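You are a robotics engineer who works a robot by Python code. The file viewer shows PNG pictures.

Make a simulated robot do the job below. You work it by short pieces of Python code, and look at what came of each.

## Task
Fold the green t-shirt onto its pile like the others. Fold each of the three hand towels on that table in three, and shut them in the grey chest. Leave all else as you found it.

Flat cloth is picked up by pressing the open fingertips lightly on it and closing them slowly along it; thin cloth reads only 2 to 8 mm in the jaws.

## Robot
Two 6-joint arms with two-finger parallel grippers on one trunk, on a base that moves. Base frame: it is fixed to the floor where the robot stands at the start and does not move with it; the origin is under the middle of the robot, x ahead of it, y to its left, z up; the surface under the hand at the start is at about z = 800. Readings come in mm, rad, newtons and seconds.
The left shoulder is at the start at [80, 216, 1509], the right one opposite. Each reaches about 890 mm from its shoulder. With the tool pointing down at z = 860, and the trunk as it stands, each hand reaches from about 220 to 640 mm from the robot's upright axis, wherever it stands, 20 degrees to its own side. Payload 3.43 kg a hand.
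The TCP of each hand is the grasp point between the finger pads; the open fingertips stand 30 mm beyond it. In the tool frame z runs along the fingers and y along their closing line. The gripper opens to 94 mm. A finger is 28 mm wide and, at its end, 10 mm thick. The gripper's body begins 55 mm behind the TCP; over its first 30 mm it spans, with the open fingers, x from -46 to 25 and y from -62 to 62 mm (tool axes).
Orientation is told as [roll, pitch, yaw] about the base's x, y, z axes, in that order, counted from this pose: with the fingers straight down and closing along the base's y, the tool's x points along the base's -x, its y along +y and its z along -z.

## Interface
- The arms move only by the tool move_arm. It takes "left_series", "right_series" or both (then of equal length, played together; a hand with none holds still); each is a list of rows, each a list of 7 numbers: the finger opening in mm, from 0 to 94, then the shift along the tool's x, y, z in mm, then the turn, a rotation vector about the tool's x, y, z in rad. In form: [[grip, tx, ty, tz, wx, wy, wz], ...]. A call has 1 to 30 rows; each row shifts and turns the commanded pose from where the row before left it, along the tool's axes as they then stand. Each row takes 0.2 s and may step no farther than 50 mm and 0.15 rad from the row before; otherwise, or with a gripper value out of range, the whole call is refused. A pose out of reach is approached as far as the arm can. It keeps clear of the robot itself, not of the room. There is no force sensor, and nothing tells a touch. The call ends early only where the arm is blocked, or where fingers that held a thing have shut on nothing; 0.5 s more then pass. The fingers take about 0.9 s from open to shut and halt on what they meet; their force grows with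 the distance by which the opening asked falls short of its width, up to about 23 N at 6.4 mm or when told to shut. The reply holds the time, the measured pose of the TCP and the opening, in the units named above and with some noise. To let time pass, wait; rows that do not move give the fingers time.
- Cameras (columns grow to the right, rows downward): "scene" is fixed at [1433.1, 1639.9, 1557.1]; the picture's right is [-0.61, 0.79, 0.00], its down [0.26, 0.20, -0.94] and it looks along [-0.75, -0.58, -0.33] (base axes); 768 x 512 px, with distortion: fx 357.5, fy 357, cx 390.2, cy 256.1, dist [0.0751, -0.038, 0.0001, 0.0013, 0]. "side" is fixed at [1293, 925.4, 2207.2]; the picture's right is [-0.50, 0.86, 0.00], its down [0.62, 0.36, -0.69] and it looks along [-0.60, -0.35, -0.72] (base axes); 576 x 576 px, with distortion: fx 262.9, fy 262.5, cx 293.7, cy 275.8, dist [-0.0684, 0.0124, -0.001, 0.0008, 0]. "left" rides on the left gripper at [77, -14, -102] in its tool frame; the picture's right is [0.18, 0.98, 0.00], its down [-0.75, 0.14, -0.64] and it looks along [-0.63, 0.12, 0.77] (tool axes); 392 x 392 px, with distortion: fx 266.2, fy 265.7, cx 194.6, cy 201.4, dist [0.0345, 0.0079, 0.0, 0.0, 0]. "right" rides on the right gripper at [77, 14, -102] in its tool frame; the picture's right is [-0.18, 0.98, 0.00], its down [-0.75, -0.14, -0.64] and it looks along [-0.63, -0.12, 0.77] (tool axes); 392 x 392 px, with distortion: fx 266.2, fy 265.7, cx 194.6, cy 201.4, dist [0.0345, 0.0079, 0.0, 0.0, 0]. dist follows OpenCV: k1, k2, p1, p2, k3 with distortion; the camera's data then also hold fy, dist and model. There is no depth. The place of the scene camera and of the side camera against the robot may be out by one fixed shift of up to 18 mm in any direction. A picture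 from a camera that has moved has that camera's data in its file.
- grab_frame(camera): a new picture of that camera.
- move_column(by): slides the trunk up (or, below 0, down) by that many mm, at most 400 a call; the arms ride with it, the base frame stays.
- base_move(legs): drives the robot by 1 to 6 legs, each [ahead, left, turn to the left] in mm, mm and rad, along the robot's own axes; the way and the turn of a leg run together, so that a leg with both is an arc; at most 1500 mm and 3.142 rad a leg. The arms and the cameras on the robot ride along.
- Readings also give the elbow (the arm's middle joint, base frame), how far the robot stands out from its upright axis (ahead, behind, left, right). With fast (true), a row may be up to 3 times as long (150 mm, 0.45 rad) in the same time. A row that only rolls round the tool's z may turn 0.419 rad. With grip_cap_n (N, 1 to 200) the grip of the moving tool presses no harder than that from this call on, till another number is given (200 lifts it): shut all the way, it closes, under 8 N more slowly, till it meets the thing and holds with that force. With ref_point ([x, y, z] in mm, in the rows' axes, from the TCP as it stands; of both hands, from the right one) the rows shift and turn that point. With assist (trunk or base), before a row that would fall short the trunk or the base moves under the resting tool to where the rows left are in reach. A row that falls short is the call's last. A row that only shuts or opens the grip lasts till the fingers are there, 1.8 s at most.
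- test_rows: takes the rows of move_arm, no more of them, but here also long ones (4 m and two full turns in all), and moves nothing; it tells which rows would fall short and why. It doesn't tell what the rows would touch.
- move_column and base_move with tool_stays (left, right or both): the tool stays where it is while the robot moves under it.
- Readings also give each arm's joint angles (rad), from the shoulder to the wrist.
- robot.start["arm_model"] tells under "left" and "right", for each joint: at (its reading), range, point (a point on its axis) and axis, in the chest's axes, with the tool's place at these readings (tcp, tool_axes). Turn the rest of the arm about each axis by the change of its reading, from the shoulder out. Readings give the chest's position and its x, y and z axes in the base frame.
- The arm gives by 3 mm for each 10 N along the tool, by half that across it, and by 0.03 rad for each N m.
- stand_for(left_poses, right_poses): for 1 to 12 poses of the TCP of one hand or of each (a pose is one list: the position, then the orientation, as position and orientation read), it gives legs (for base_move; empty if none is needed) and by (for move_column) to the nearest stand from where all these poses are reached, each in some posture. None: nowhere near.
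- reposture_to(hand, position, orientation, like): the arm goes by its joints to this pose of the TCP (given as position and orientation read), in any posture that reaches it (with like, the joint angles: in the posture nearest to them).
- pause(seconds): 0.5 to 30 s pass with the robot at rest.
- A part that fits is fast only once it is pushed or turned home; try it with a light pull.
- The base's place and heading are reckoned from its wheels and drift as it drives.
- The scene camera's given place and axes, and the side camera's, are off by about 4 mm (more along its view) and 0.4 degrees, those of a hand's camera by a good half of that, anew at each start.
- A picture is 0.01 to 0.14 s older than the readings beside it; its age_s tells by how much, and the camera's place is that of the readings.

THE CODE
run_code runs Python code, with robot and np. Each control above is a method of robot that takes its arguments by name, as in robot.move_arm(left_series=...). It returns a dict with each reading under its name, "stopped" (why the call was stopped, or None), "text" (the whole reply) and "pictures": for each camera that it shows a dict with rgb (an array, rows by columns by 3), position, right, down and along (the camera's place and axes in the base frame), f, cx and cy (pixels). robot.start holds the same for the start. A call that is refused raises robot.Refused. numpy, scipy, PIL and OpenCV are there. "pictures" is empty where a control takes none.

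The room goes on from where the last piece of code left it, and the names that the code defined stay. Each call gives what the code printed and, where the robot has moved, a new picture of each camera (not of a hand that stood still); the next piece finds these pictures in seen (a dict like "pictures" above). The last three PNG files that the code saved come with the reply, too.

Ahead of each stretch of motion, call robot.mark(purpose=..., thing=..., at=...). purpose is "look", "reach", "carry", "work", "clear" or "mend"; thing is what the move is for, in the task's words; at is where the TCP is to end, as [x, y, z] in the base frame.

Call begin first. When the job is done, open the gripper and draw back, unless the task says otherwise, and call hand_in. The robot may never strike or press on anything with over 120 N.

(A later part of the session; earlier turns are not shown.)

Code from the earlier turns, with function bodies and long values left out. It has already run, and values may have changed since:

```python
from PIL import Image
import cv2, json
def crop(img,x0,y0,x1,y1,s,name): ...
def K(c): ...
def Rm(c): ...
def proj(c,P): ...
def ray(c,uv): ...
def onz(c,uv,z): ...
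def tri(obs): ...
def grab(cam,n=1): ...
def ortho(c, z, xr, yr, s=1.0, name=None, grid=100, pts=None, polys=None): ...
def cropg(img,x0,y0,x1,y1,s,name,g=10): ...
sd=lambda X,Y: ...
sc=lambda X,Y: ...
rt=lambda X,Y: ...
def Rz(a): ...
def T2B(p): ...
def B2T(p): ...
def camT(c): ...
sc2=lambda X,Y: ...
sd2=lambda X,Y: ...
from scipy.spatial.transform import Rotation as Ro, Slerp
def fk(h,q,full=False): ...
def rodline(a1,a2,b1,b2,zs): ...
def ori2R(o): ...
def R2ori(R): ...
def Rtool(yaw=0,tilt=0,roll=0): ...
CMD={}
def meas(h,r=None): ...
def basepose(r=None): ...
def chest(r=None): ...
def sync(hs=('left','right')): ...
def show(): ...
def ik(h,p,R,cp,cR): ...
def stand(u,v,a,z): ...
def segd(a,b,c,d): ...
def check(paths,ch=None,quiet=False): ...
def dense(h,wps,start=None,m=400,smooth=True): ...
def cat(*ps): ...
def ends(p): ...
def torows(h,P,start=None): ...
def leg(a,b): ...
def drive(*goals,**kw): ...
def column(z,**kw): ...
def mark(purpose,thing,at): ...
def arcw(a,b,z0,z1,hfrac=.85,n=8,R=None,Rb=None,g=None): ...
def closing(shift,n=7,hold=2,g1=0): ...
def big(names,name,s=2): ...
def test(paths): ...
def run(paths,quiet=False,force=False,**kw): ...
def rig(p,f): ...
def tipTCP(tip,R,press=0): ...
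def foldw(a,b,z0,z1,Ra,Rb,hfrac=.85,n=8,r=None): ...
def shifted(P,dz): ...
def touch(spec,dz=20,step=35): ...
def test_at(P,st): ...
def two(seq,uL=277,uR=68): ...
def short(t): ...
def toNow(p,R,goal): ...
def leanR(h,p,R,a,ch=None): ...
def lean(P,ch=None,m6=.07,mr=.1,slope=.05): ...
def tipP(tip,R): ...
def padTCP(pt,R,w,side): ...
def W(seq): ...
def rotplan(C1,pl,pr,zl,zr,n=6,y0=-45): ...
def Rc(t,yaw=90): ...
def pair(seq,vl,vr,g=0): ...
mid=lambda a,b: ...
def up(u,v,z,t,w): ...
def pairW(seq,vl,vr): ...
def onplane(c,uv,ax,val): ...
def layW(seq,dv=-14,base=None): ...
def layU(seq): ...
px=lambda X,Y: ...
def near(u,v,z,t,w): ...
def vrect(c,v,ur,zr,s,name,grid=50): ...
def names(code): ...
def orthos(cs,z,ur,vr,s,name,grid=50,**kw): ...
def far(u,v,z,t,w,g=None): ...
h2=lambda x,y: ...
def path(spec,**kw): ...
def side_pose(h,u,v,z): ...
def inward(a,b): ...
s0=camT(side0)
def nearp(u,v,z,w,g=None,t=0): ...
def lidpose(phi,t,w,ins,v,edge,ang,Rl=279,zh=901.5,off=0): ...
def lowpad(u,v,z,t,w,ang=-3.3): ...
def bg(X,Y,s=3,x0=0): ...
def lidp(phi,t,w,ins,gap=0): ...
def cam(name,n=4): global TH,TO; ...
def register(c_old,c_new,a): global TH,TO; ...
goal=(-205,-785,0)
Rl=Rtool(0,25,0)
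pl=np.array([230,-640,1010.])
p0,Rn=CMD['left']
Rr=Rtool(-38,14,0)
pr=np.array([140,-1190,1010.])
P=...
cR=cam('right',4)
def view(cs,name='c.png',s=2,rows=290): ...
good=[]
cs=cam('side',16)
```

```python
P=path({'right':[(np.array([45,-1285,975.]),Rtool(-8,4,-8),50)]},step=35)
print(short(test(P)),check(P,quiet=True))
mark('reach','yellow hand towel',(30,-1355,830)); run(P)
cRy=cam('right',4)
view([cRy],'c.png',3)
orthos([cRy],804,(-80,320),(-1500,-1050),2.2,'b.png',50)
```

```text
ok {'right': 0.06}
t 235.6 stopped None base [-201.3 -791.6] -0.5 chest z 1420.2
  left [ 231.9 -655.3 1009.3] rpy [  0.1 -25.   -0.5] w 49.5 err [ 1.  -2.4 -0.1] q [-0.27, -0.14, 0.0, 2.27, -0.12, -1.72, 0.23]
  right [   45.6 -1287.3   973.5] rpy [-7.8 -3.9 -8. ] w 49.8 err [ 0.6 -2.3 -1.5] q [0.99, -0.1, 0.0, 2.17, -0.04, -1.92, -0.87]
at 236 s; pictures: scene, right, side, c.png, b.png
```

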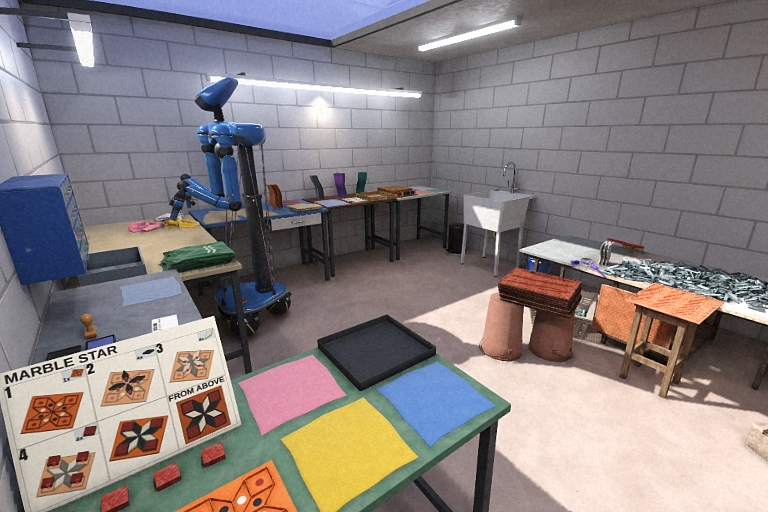

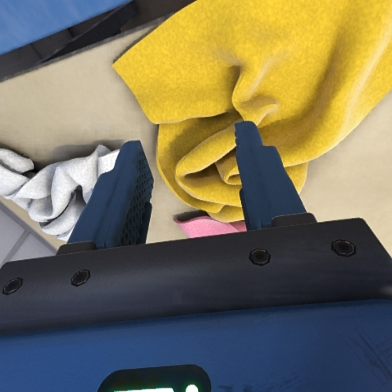

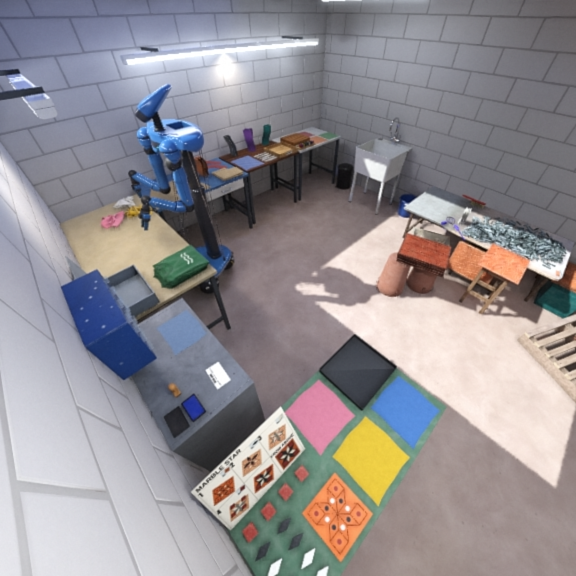

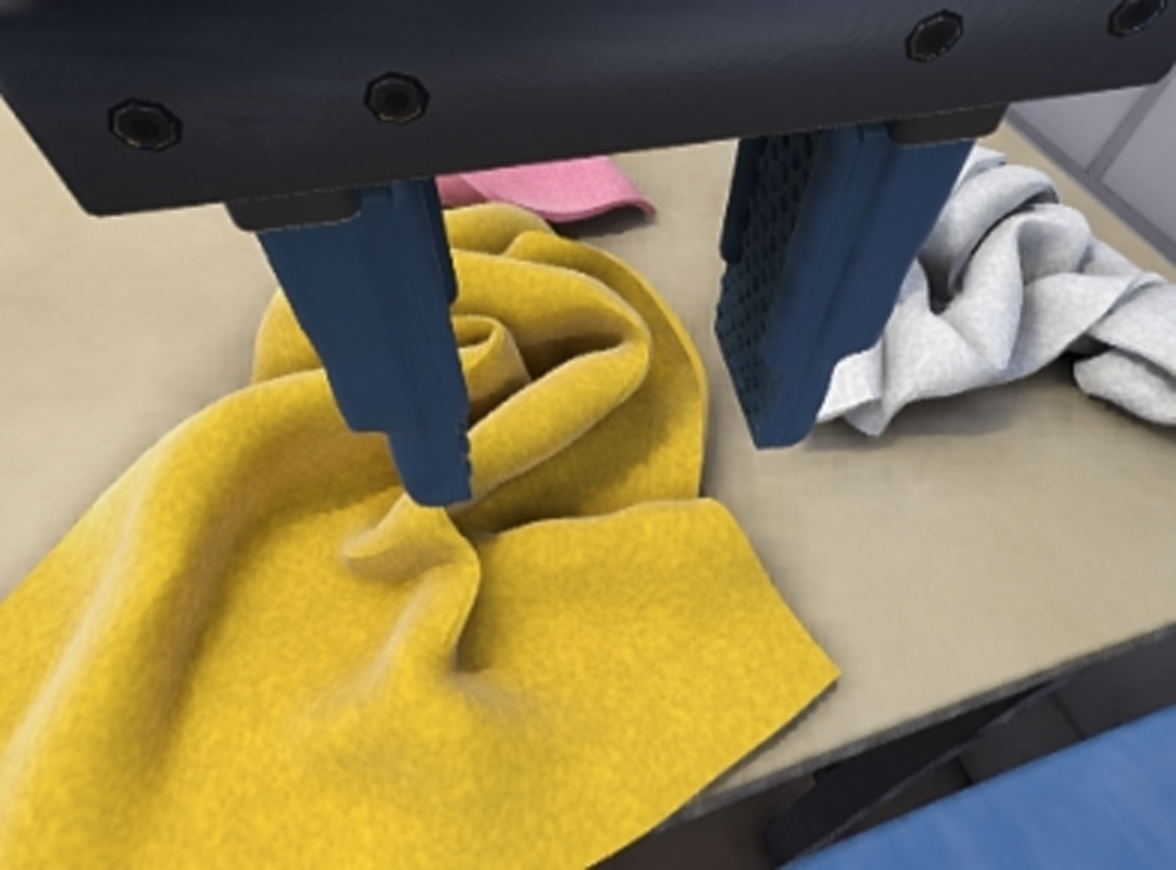

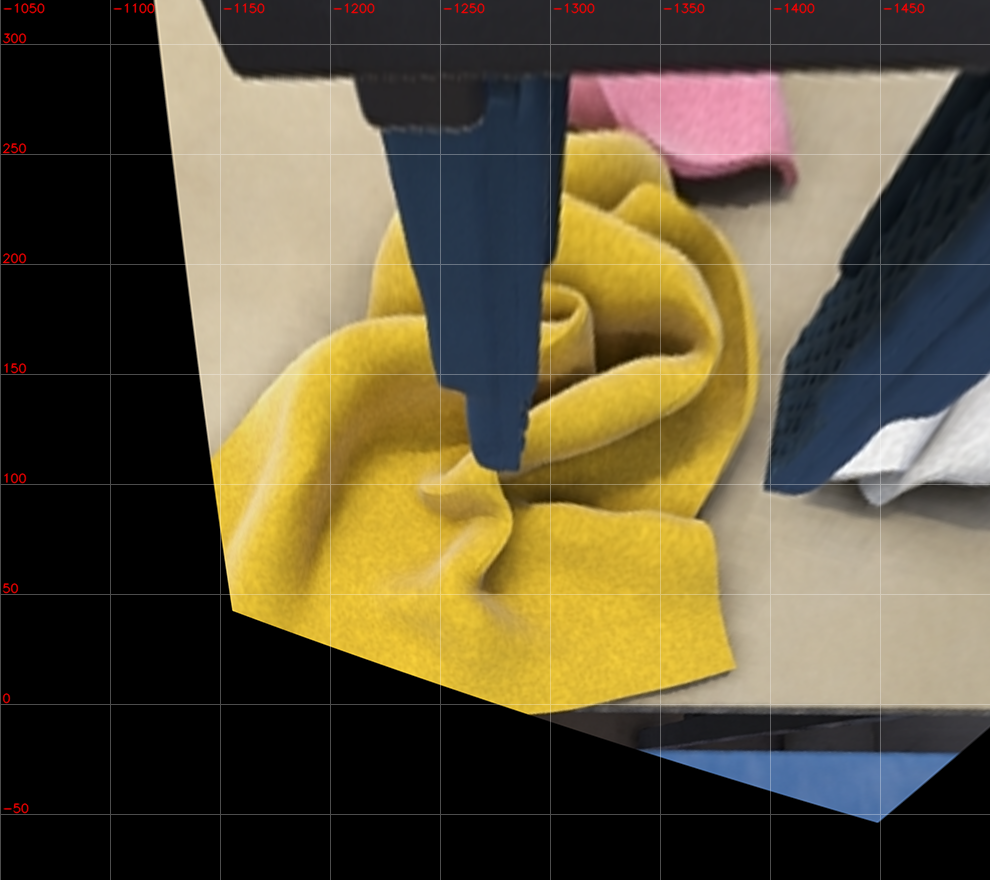

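```python
mark('reach','yellow hand towel',(70,-1110,900))
drive((-212,-788,-28),tool_stays='right')
sync()
RL=Rtool(-115,0,0)
P=path({'left':[(np.array([95,-1095,935.]),Rtool(-100,0,8),44)],'right':[(np.array([30,-1360,915.]),Rtool(-78,0,0),44)]},step=40)
print(short(test(P)),check(P,quiet=True),len(P['left']))
```

```text
t 240.1 stopped None base [-212.4 -791. ] -28.0 chest z 1420.2
  left [ 235.3 -866.2 1009.3] rpy [  0.1 -25.  -27.9] w 49.5 err [0. 0. 0.] q [-0.27, -0.14, 0.0, 2.27, -0.12, -1.72, 0.23]
  right [   46.2 -1286.3   973.6] rpy [-7.7 -3.9 -8.1] w 49.8 err [0. 0. 0.] q [0.22, 0.09, 0.0, 1.96, -0.08, -1.92, -0.6]
ok {'left': 0.2, 'right': 0.09, 'gap': np.float64(196.8823980220802)} 11
at 240 s; pictures: scene, left, side
```

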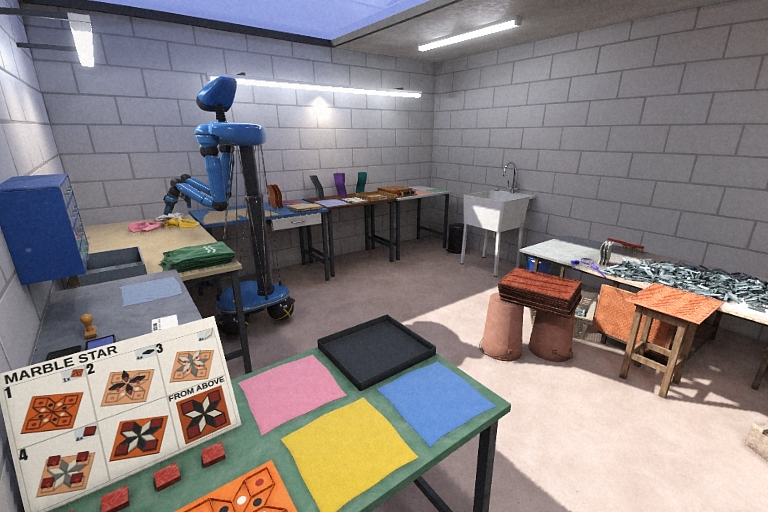

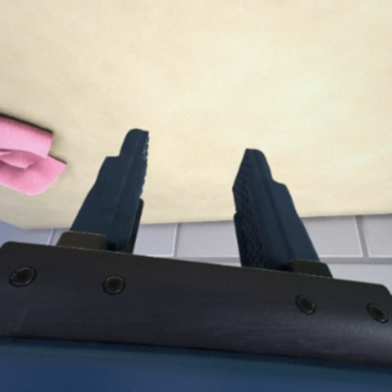

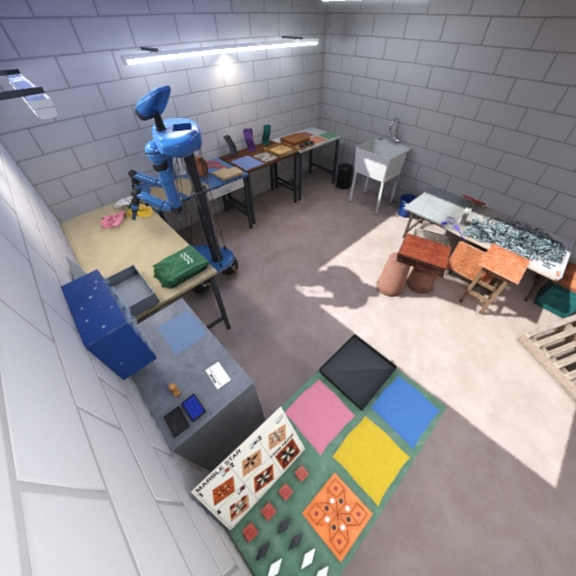

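```python
P=path({'left':[(np.array([75,-1105,920.]),Rtool(-112,0,4),44)],'right':[(np.array([24,-1362,905.]),Rtool(101,0,0),44)]},step=40)
print(short(test(P)),check(P,quiet=True),len(P['left']))
run(P)
cL=cam('left',4); cR=cam('right',4)
view([cL,cR],'c.png',2)
ortho(cL,804,(-40,200),(-1290,-1030),3,'a.png',25); ortho(cR,804,(-60,180),(-1440,-1180),3,'b.png',25)
Image.fromarray(np.hstack([np.array(Image.open('a.png')),np.array(Image.open('b.png'))])).save('b.png')
```

```text
ok {'left': 0.23, 'right': 0.1, 'gap': np.float64(191.9065374342833)} 16
t 243.7 stopped None base [-212.4 -791. ] -28.0 chest z 1420.2
  left [   74.5 -1104.5   919.6] rpy [   4.    -0.1 -112. ] w 43.6 err [-0.5  0.5 -0.4] q [-0.86, 0.34, 0.0, 1.45, -0.06, -1.75, -0.61]
  right [   23.6 -1362.1   904.9] rpy [  0.1   0.2 101.1] w 43.6 err [-0.4 -0.1 -0.1] q [0.42, 0.23, 0.0, 1.56, -0.0, -1.79, -2.68]
at 244 s; pictures: scene, right, left, side, c.png, a.png, b.png
```

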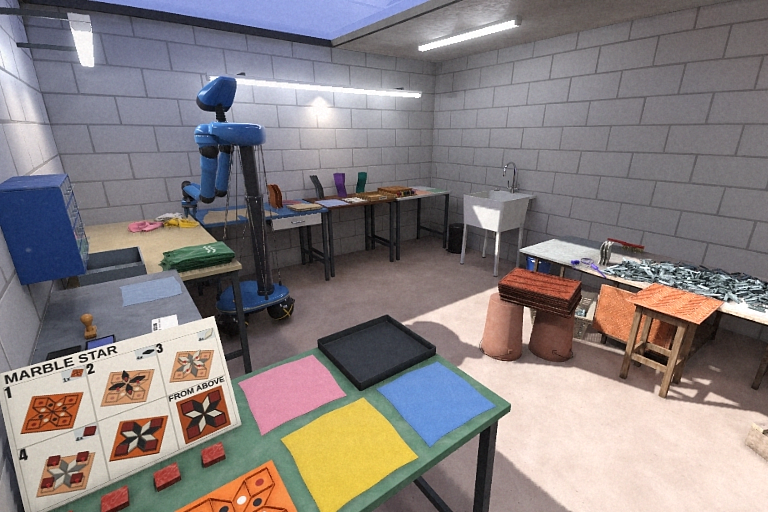

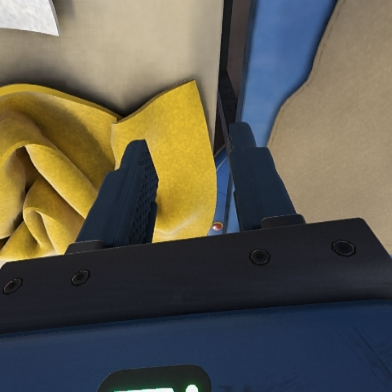

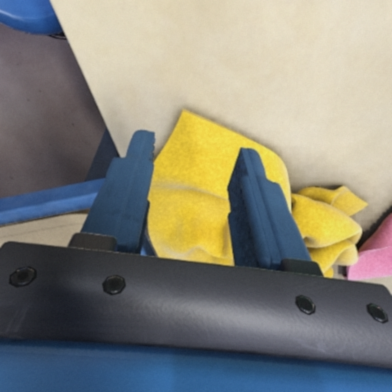

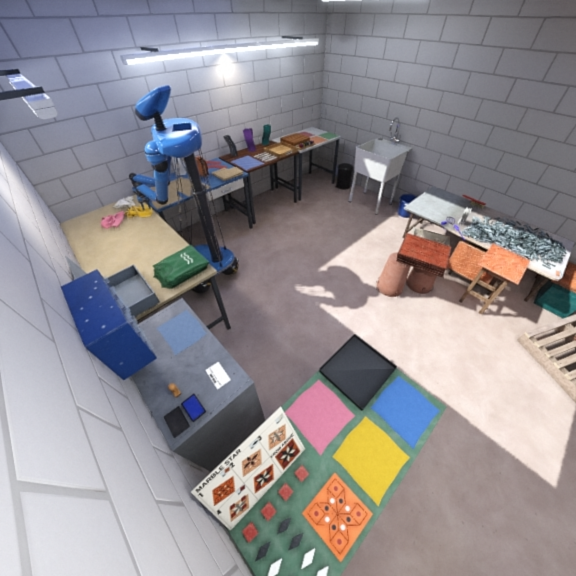

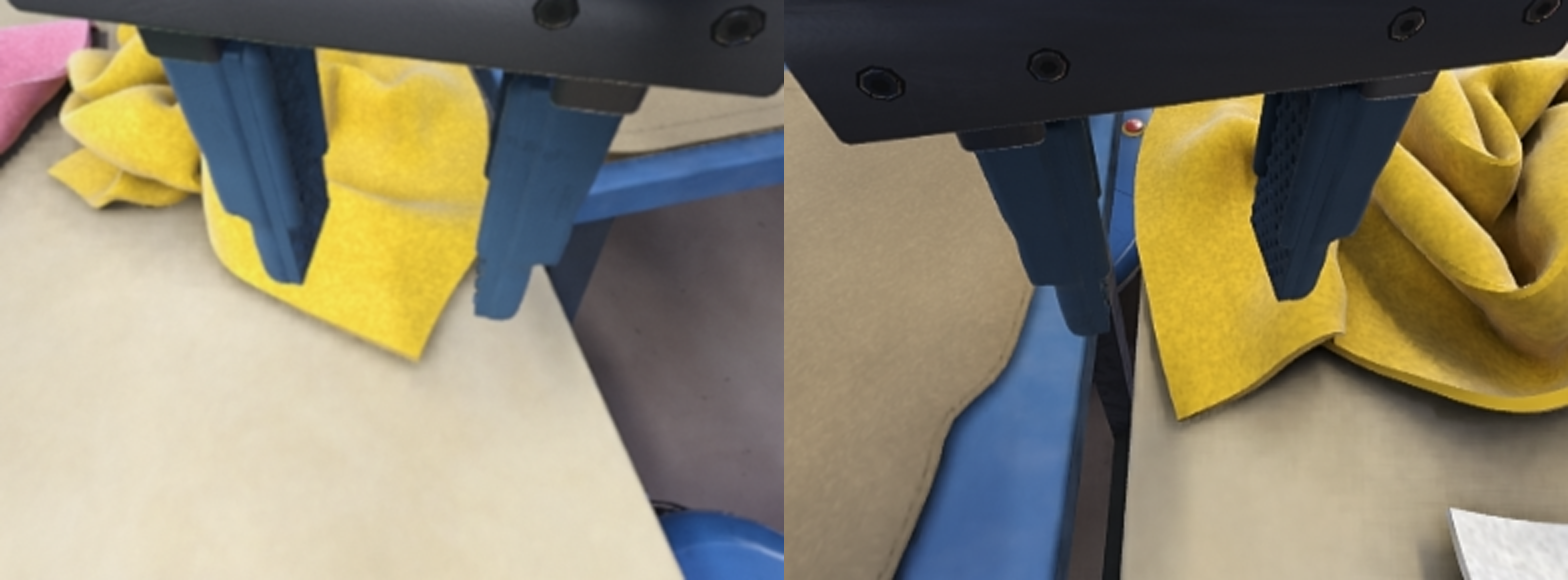

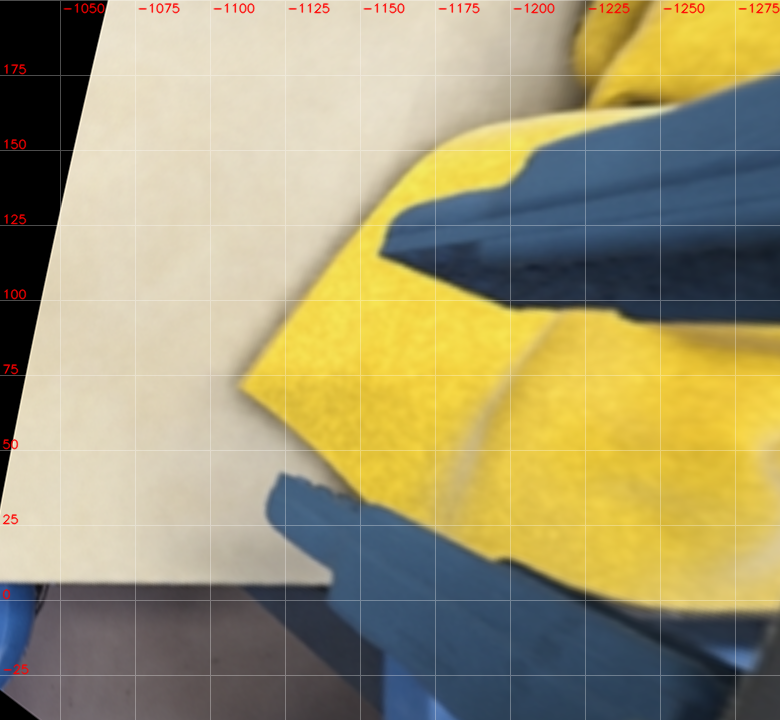

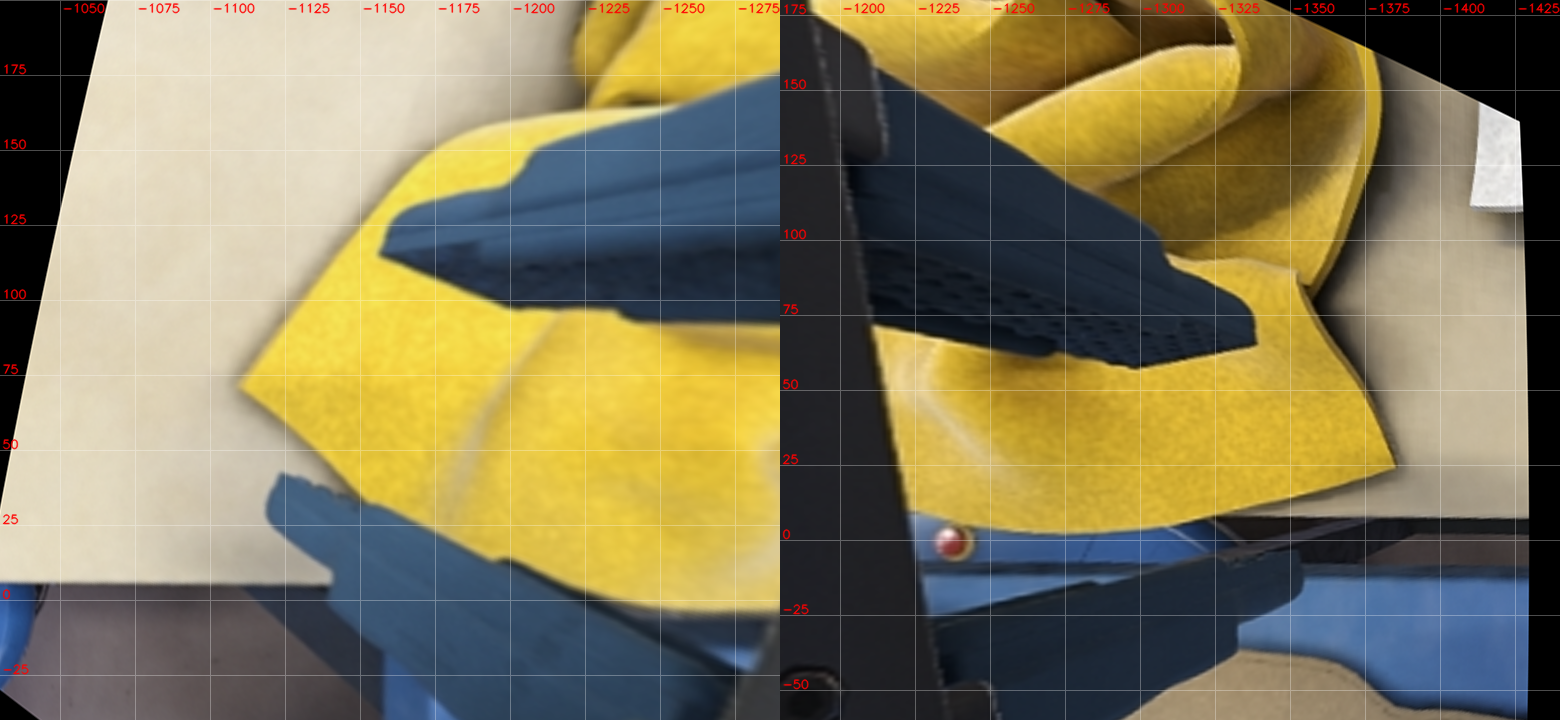

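```python
def d2(a): return np.array([np.cos(np.radians(a)),np.sin(np.radians(a)),0])
Zv=np.array([0,0,1.])
def Redge(na,t,s,lat=0):
    """fingers lean t deg toward the direction na; tool y is s * that direction"""
    n=d2(na); t=np.radians(t); z=np.sin(t)*n-np.cos(t)*Zv; y=s*(np.cos(t)*n+np.sin(t)*Zv)
    R=np.column_stack([np.cross(y,z),y,z])
    return Ro.from_rotvec(y*np.radians(lat)).as_matrix()@R if lat else R
def epose(pin,na,t,s,w,g=None,lat=0):
    """inner pad's tip at pin"""
    R=Redge(na,t,s,lat); return (np.array(pin,float)-30*R[:,2]-s*R[:,1]*w/2,R,w if g is None else g)
def egrasp(spec,w0=36,wend=6,n=6,dzs=3.5,t1=None):
    """spec: hand -> (pin xyz, na, s). returns the way down and the closing"""
    tt=lambda w:np.degrees(np.arcsin(dzs/(w+10)))
    Pa=path({h:[epose(np.array(p)+[0,0,22],na,tt(w0),s,w0)] for h,(p,na,s) in spec.items()},step=35)
    Pb=path({h:[epose(p,na,tt(w0),s,w0)] for h,(p,na,s) in spec.items()},step=9,starts=ends(Pa))
    Pc={h:[] for h in spec}
    for h,(p,na,s) in spec.items():
        for i in range(1,n+3):
            g=w0*(1-min(i/n,1)); wm=max(w0*(1-np.clip((i-.5)/n,0,1)),wend)
            Pc[h].append(epose(p,na,tt(wm),s,wm,g))
    return cat(Pa,Pb),Pc
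N=np.array([72,-1109,0.]); M=np.array([24.5,-1385.5,0])
spec={'left':(N+18*d2(-133)+26*d2(-43)+[0,0,802.5],-43,+1),'right':(M+18*d2(104)+26*d2(14)+[0,0,802.5],14,-1)}
Pa,Pc=egrasp(spec)
print([np.round(R2ori(Pa[h][-1][1]),2) for h in Pa] if 0 else '', short(test(cat(Pa,Pc))),check(cat(Pa,Pc),quiet=True),len(Pa['left']))
print(np.degrees(Ro.from_matrix(CMD['left'][1].T@Pa['left'][-1][1]).magnitude()),np.degrees(Ro.from_matrix(CMD['right'][1].T@Pa['right'][-1][1]).magnitude()))
mark('reach','yellow hand towel',Pa['left'][-1][0]); run(Pa)
big(['left','right'],'c.png')
```

```text
ok {'left': 0.3, 'right': 0.19, 'gap': np.float64(183.412307477727)} 8
21.00311353838398 5.295029906278391
t 245.7 stopped None base [-212.3 -790.9] -28.0 chest z 1420.3
  left [   63.3 -1125.7   832.5] rpy [   4.7    0.1 -133.1] w 36.0 err [-0.7  0.4  1.5] q [-0.89, 0.4, 0.0, 1.09, -0.05, -1.42, -0.94]
  right [   25.6 -1366.8   832.5] rpy [ -4.7   0.1 103.8] w 38.0 err [-0.2 -0.1  1.5] q [0.46, 0.23, 0.0, 1.33, 0.08, -1.53, -2.76]
at 246 s; pictures: scene, right, left, side, c.png
```

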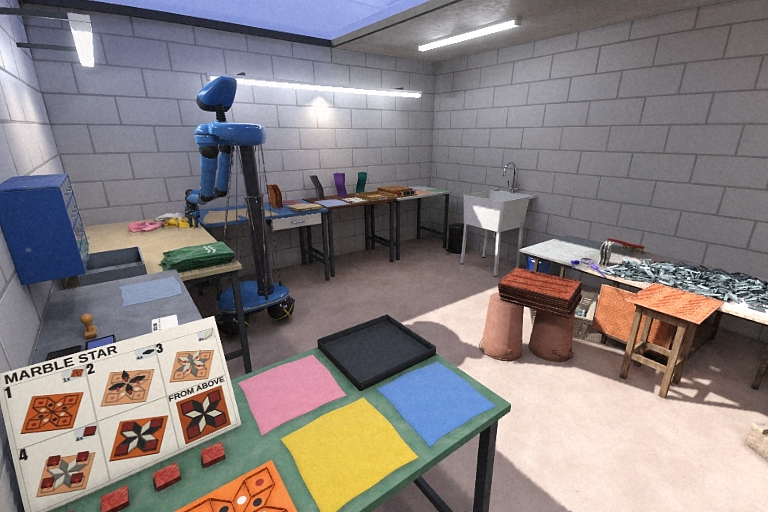

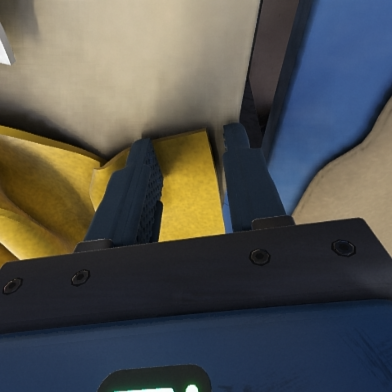

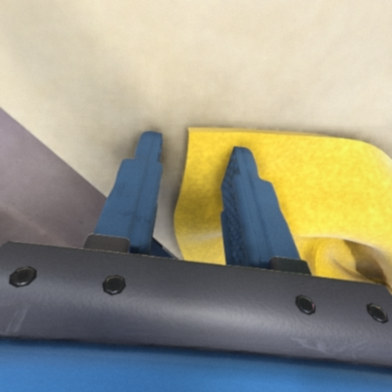

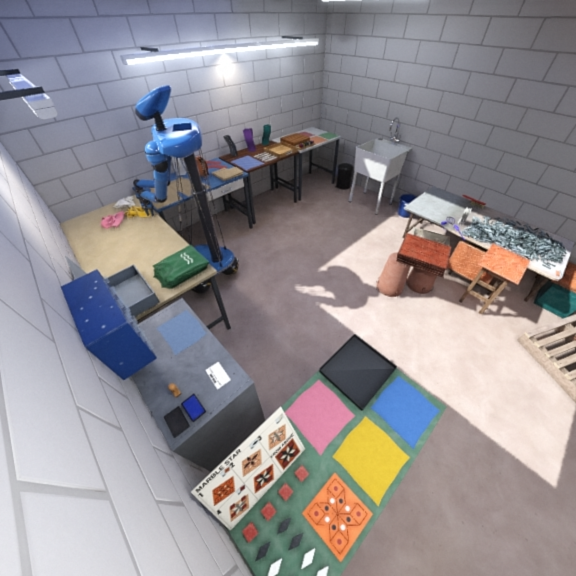

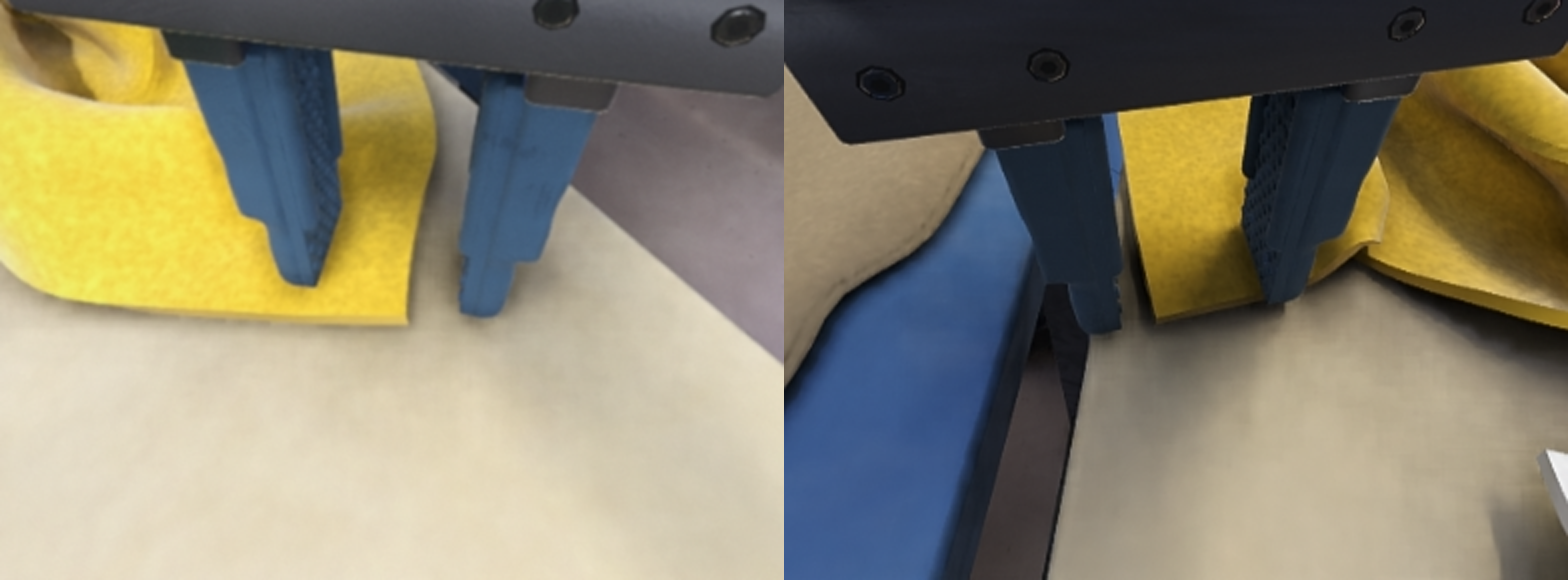

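```python
run(Pc)
big(['left','right'],'c.png')
```

```text
t 247.3 stopped None base [-212.4 -791. ] -28.0 chest z 1420.2
  left [   70.9 -1133.2   833. ] rpy [  12.7   -0.3 -133.1] w 6.6 err [-0.9  0.2  1.9] q [-0.91, 0.35, 0.0, 1.15, -0.13, -1.32, -0.9]
  right [   35.5 -1364.    832.5] rpy [-12.6   0.3 103.8] w 5.9 err [-0.6  0.   1.4] q [0.5, 0.21, 0.0, 1.35, 0.21, -1.48, -2.81]
at 247 s; pictures: scene, right, left, side, c.png
```

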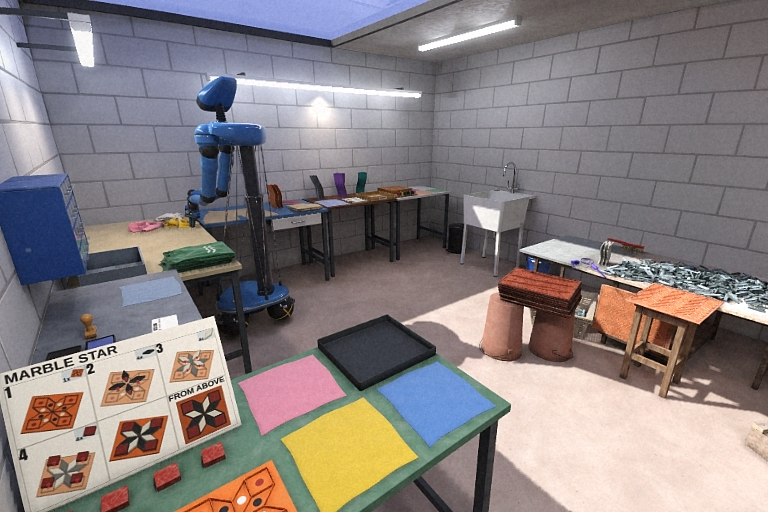

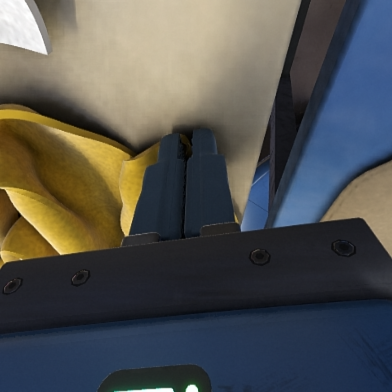

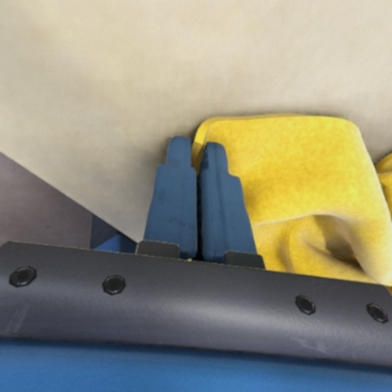

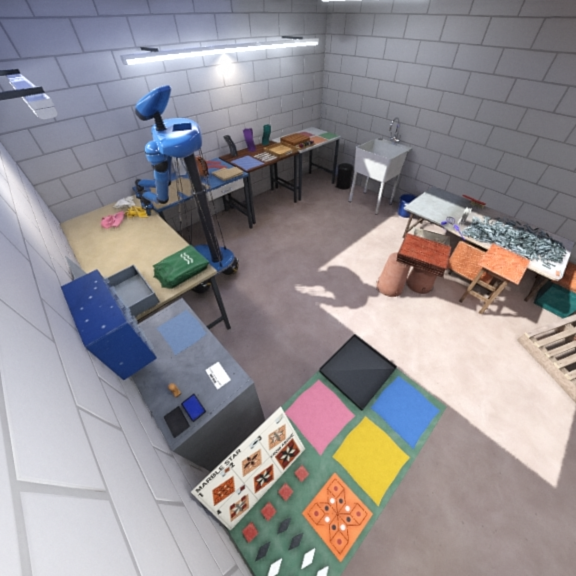

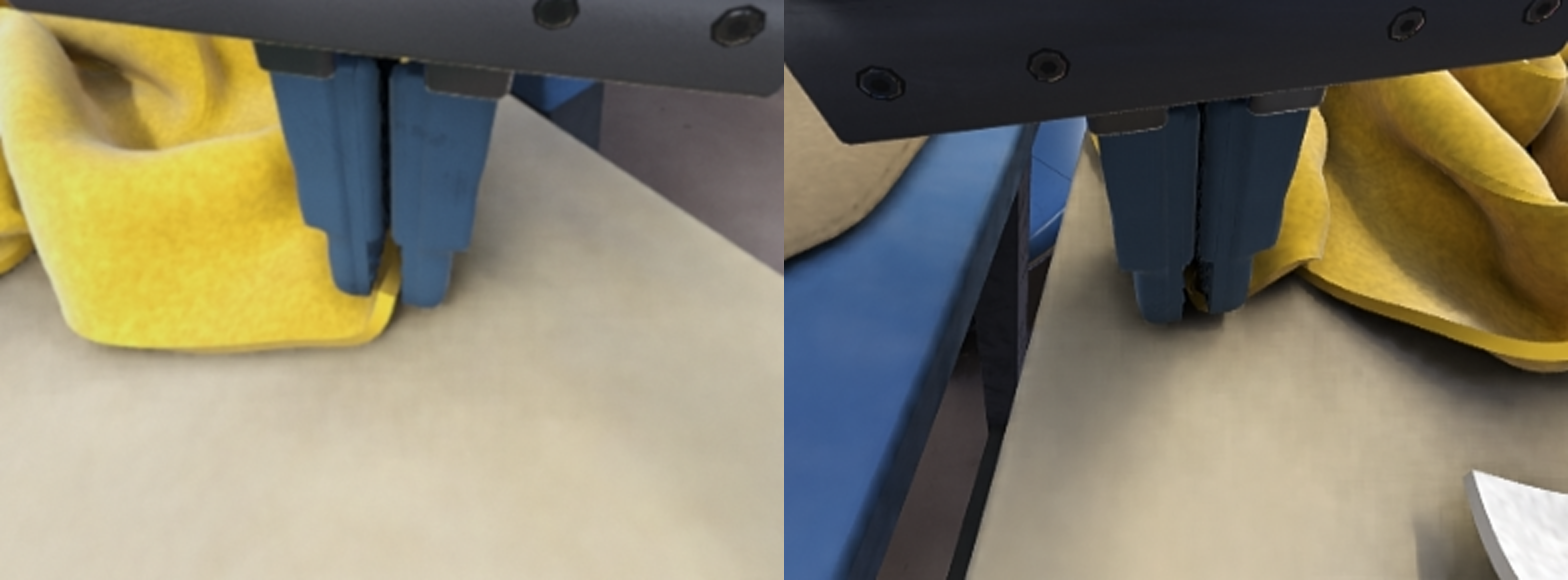

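```python
SS={'left':+1,'right':-1}
def two(c,a,S,t,g=0,sk=0):
    """both hands holding an edge: tips' middle at c, leaning t toward a"""
    out={}
    for h,k in (('left',1),('right',-1)):
        R=Redge(a,t,SS[h]); tip=np.array(c,float)+k*S/2*d2(a+90)+k*sk*d2(a)
        out[h]=(tip-30*R[:,2],R,g)
    return out
def tmin(c,a,S,t0=0,ch=None,m=.12):
    ch=ch or chest()
    for t in np.arange(t0,100,2.):
        P=two(c,a,S,t)
        if all(min(ik(h,P[h][0],P[h][1],*ch)[3].values())>m for h in P): return t
def tip(h): p,R=CMD[h]; return p+30*R[:,2]
def join(seq): return {h:[s[h] for s in seq] for h in seq[0]}
print(tip('left').round(),tip('right').round(), ik('left',*CMD['left'],*chest())[3])
for c in ((95,-1215,900),(135,-1150,1020),(175,-1080,1140),(205,-1025,1260),(225,-995,1370),(260,-1000,1370)):
    print(c,tmin(c,-22,250))
```

```text
[   77. -1138.   802.] [   43. -1362.   802.] {'reach': np.float64(0.7044022021738556), 'q1': np.float64(0.9577910452368295), 'q2': np.float64(1.5063133811028335), 'q4': np.float64(1.429656840380686), 'q6': np.float64(0.6903698515623076), 'q7': np.float64(2.1015747063921473)}
(95, -1215, 900) 0.0
(135, -1150, 1020) 26.0
(175, -1080, 1140) 82.0
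(205, -1025, 1260) None
(225, -995, 1370) None
(260, -1000, 1370) None
at 247 s; pictures: none, as the robot has not moved
```

```python
for Hs in (1420,1500):
    st=stand(0,0,0,Hs); print('Hs',Hs)
    print('   x:',[x for x in range(350,801,50)])
    for z in (1400,1340,1280,1200,1100,1000,900,810):
        print(z,[tmin((x,0,z),0,262,t0=-30,ch=st,m=.1) for x in range(350,801,50)])
st=stand(0,0,0,1420); P=two((500,0,1350),0,262,70); print(ik('left',*P['left'][:2],*st))
```

```text
Hs 1420
   x: [350, 400, 450, 500, 550, 600, 650, 700, 750, 800]
1400 [None, None, None, None, None, np.float64(70.0), np.float64(64.0), np.float64(56.0), np.float64(48.0), np.float64(22.0)]
1340 [None, None, None, None, None, np.float64(62.0), np.float64(58.0), np.float64(50.0), np.float64(40.0), np.float64(18.0)]
1280 [None, None, None, None, np.float64(96.0), np.float64(56.0), np.float64(50.0), np.float64(44.0), np.float64(34.0), np.float64(16.0)]
1200 [None, None, np.float64(98.0), np.float64(90.0), np.float64(48.0), np.float64(44.0), np.float64(40.0), np.float64(32.0), np.float64(18.0), np.float64(14.0)]
1100 [np.float64(82.0), np.float64(80.0), np.float64(72.0), np.float64(36.0), np.float64(32.0), np.float64(30.0), np.float64(24.0), np.float64(14.0), np.float64(2.0), np.float64(16.0)]
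1000 [np.float64(52.0), np.float64(20.0), np.float64(20.0), np.float64(18.0), np.float64(16.0), np.float64(10.0), np.float64(-16.0), np.float64(-4.0), np.float64(8.0), np.float64(22.0)]
900 [np.float64(2.0), np.float64(2.0), np.float64(2.0), np.float64(-2.0), np.float64(-8.0), np.float64(-18.0), np.float64(-8.0), np.float64(4.0), np.float64(18.0), np.float64(38.0)]
810 [np.float64(-16.0), np.float64(-18.0), np.float64(-30.0), np.float64(-28.0), np.float64(-18.0), np.float64(-6.0), np.float64(6.0), np.float64(20.0), None, None]
Hs 1500
   x: [350, 400, 450, 500, 550, 600, 650, 700, 750, 800]
1400 [None, None, None, None, None, np.float64(60.0), np.float64(54.0), np.float64(48.0), np.float64(38.0), np.float64(16.0)]
1340 [None, None, None, None, np.float64(92.0), np.float64(52.0), np.float64(48.0), np.float64(40.0), np.float64(30.0), np.float64(14.0)]
1280 [None, None, np.float64(98.0), np.float64(90.0), np.float64(48.0), np.float64(44.0), np.float64(40.0), np.float64(32.0), np.float64(18.0), np.float64(14.0)]
1200 [np.float64(88.0), np.float64(84.0), np.float64(78.0), np.float64(38.0), np.float64(36.0), np.float64(32.0), np.float64(28.0), np.float64(18.0), np.float64(2.0), np.float64(14.0)]
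1100 [np.float64(60.0), np.float64(24.0), np.float64(24.0), np.float64(22.0), np.float64(20.0), np.float64(14.0), np.float64(6.0), np.float64(-6.0), np.float64(6.0), np.float64(20.0)]
1000 [np.float64(6.0), np.float64(6.0), np.float64(6.0), np.float64(4.0), np.float64(-2.0), np.float64(-20.0), np.float64(-10.0), np.float64(2.0), np.float64(16.0), np.float64(32.0)]
900 [np.float64(-14.0), np.float64(-16.0), np.float64(-22.0), np.float64(-30.0), np.float64(-18.0), np.float64(-8.0), np.float64(4.0), np.float64(18.0), np.float64(40.0), None]
810 [np.float64(-30.0), np.float64(-30.0), np.float64(-24.0), np.float64(-14.0), np.float64(-4.0), np.float64(8.0), np.float64(28.0), None, None, None]
(array([-0.4,  0.5,  2.7, -0.4,  2. , -1.6]), array([ 257.7,  140.1, 1111.5]), array([ 279.2,  131. , 1430.4]), {'reach': np.float64(4.670902090996265), 'q1': np.float64(1.466375653075914), 'q2': np.float64(1.6096100923511112), 'q4': np.float64(-0.16141410355893493), 'q6': np.float64(0.04720884449005891), 'q7': np.float64(1.4108811905696559)}, array([  79.7,  215.6, 1420.2]))
at 247 s; pictures: none, as the robot has not moved
```

```python
wp=[((72,-1232,860),-12,236),((95,-1170,950),-15,245),((160,-1075,1050),-20,250),((250,-1010,1150),-22,252),((335,-985,1260),-22,254),((385,-975,1365),-22,254)]
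seq=[]; 
for c,a,S in wp:
    t=tmin(c,a,S,t0=12,m=.13); print(c,t); seq.append(two(c,a,S,t))
P=path(join(seq),step=45)
print(short(test(P)),check(P,quiet=True),len(P['left']))
```

```text
(72, -1232, 860) 12.0
(95, -1170, 950) 16.0
(160, -1075, 1050) 34.0
(250, -1010, 1150) 80.0
(335, -985, 1260) 94.0
(385, -975, 1365) 68.0
ok {'left': 0.06, 'right': 0.11, 'gap': np.float64(179.37768118031298)} 26
at 247 s; pictures: scene, side
```

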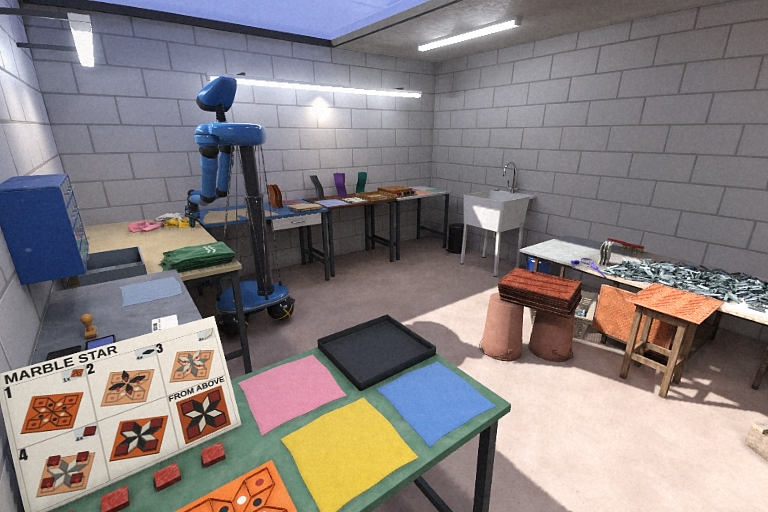

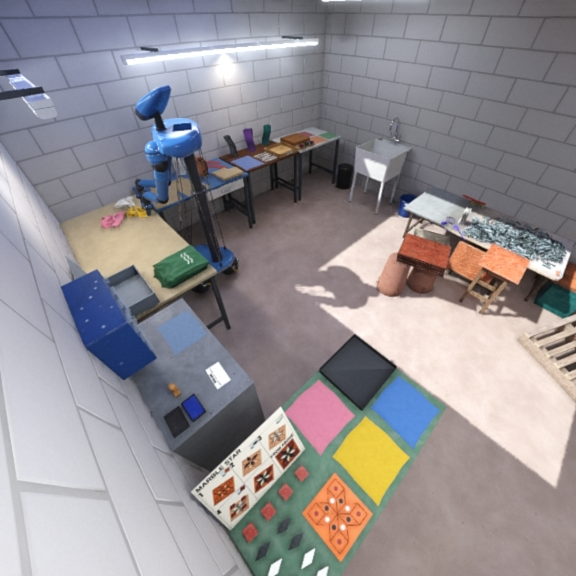

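```python
wp=[((72,-1232,860),-12,236),((105,-1160,940),-15,245),((190,-1070,1020),-20,250),((300,-1015,1110),-24,252),((375,-995,1230),-26,254),((410,-990,1365),-26,254)]
seq=[]
for c,a,S in wp:
    t=tmin(c,a,S,t0=12,m=.13); print(c,t); seq.append(two(c,a,S,t))
P=path(join(seq),step=45)
print(short(test(P)),check(P,quiet=True),len(P['left']))
mark('carry','yellow hand towel',P['left'][-1][0]); run(P)
cs=cam('side',6); cc=cam('scene',6)
def fx(name='a.png',b1=(70,130,220,280),b2=(100,130,250,280),s=5.2):
    A=[cv2.resize(c['rgb'][b[1]:b[3],b[0]:b[2]],None,fx=s,fy=s,interpolation=cv2.INTER_CUBIC) for c,b in ((cs,b1),(cc,b2))]
    Image.fromarray(np.hstack(A)).save(name)
fx()
big(['left','right'],'c.png')
```

```text
(72, -1232, 860) 12.0
(105, -1160, 940) 12.0
(190, -1070, 1020) 26.0
(300, -1015, 1110) 36.0
(375, -995, 1230) 50.0
(410, -990, 1365) 64.0
ok {'left': 0.11, 'right': 0.16, 'gap': np.float64(179.11464408159478)} 22
t 252.4 stopped None base [-212.4 -791. ] -28.0 chest z 1420.2
  left [ 441.9 -863.1 1378. ] rpy [  64.1    0.1 -116.1] w 2.6 err [ 0.4  1.  -0.2] q [0.06, 0.68, 0.0, 2.29, 0.02, -1.85, -1.58]
  right [  329.6 -1091.8  1378.3] rpy [-63.9   0.1  64. ] w 5.9 err [-0.5  0.5  0.1] q [-0.5, 0.74, 0.0, 2.08, -0.42, -1.74, -1.43]
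at 253 s; pictures: scene, right, left, side, a.png, c.png
```

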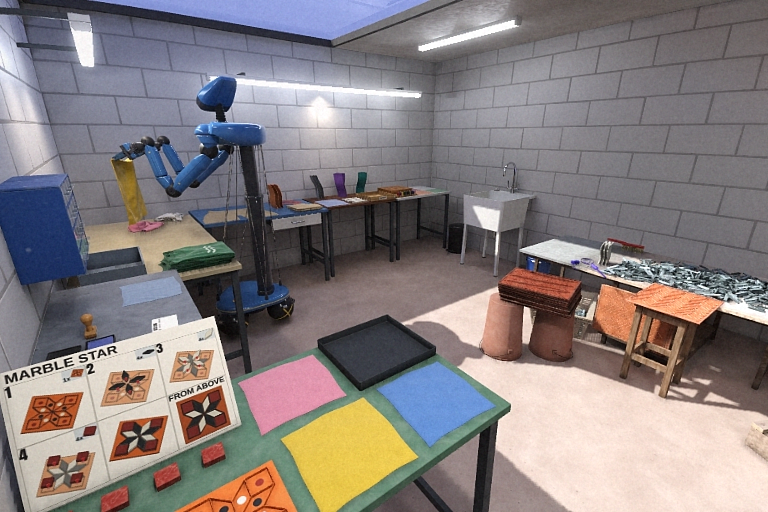

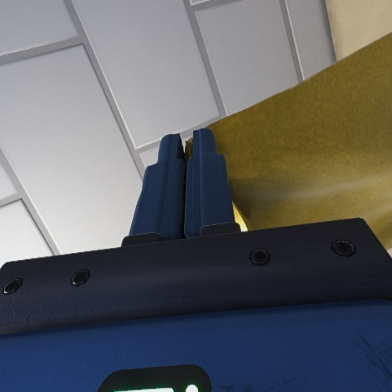

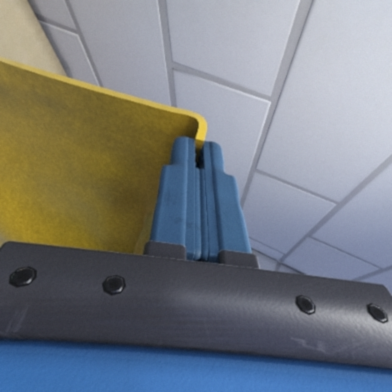

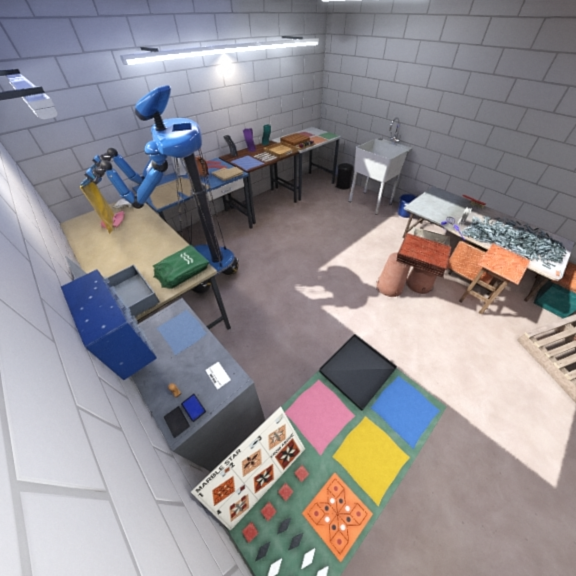

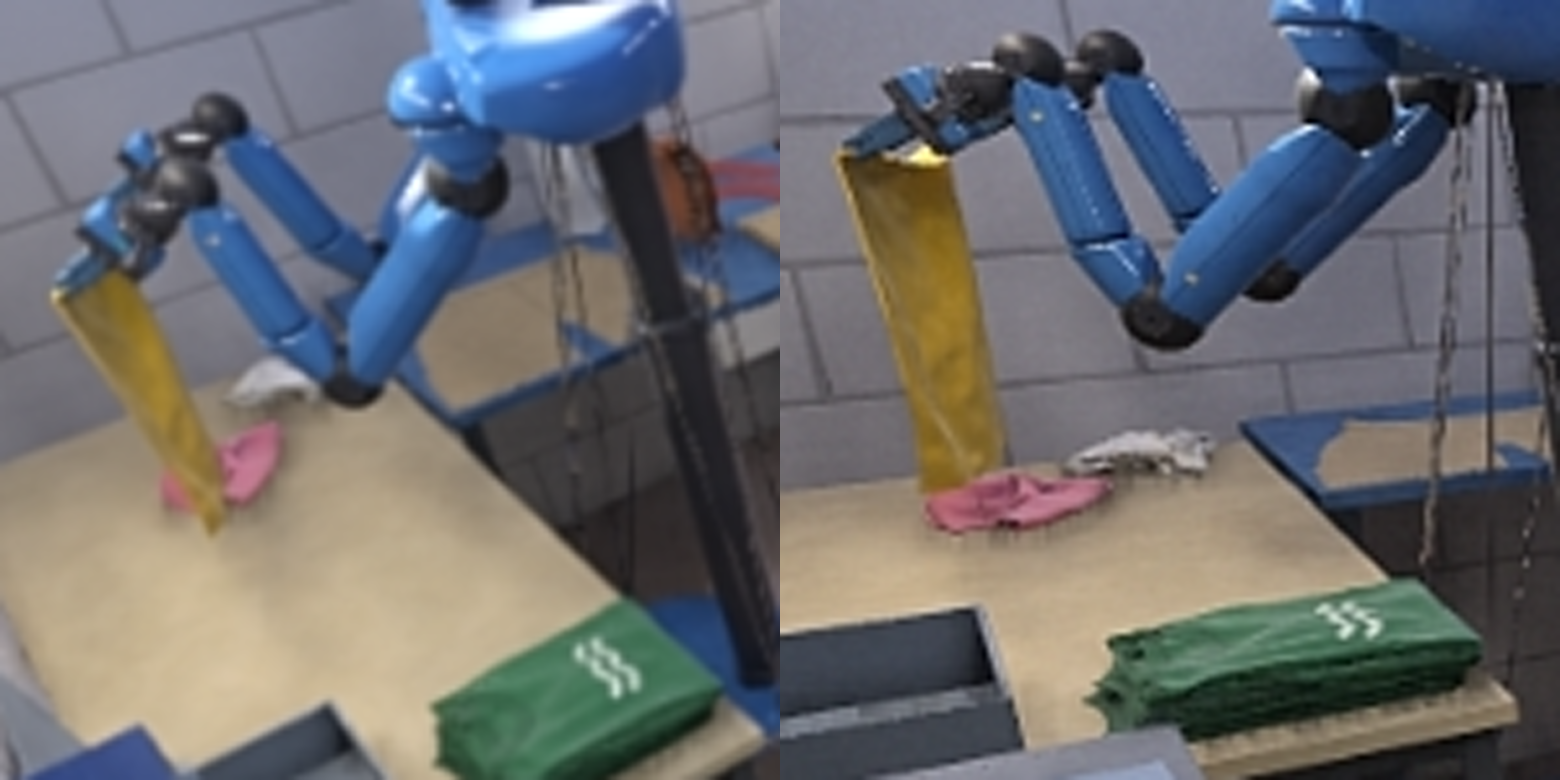

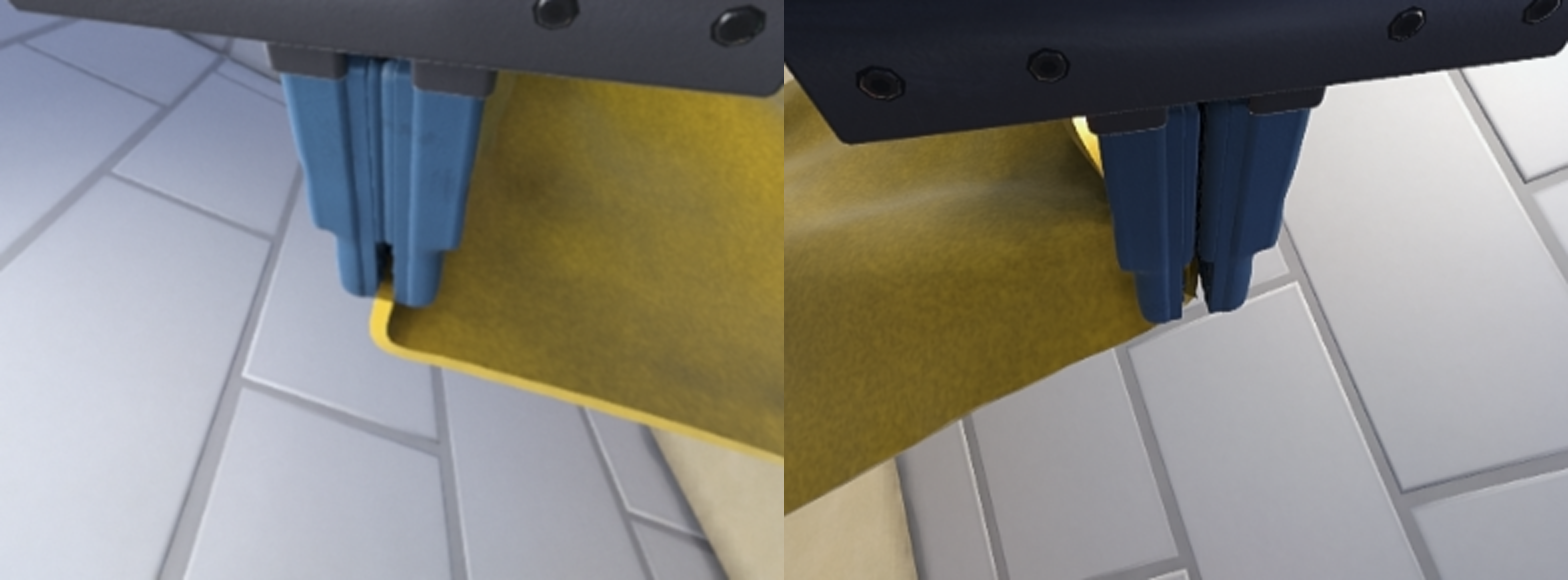

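```python
cs=cam('side',12); cc=cam('scene',12)
cropg(cs['rgb'],70,175,130,245,12,'a.png',10); cropg(cc['rgb'],100,150,160,235,10,'b.png',10)
f1=lambda X,Y:(70+(X+.5)/5.2-.5,130+(Y+.5)/5.2-.5); f2=lambda X,Y:(100+(X-780+.5)/5.2-.5,130+(Y+.5)/5.2-.5)
print(tri([(cs,f1(212,536)),(cc,f2(923,492))]),tri([(cs,f1(53,293)),(cc,f2(837,154))]))
print(tip('left').round(),tip('right').round())
```

```text
(array([ 467.5, -862.3,  940.4]), [13.738182400062586, 13.738182400062524]) (array([ 475.9, -865.6, 1365. ]), [4.31112249212346, 4.311122492123434])
[ 466. -876. 1365.] [  354. -1104.  1365.]
at 255 s; pictures: a.png, b.png
```

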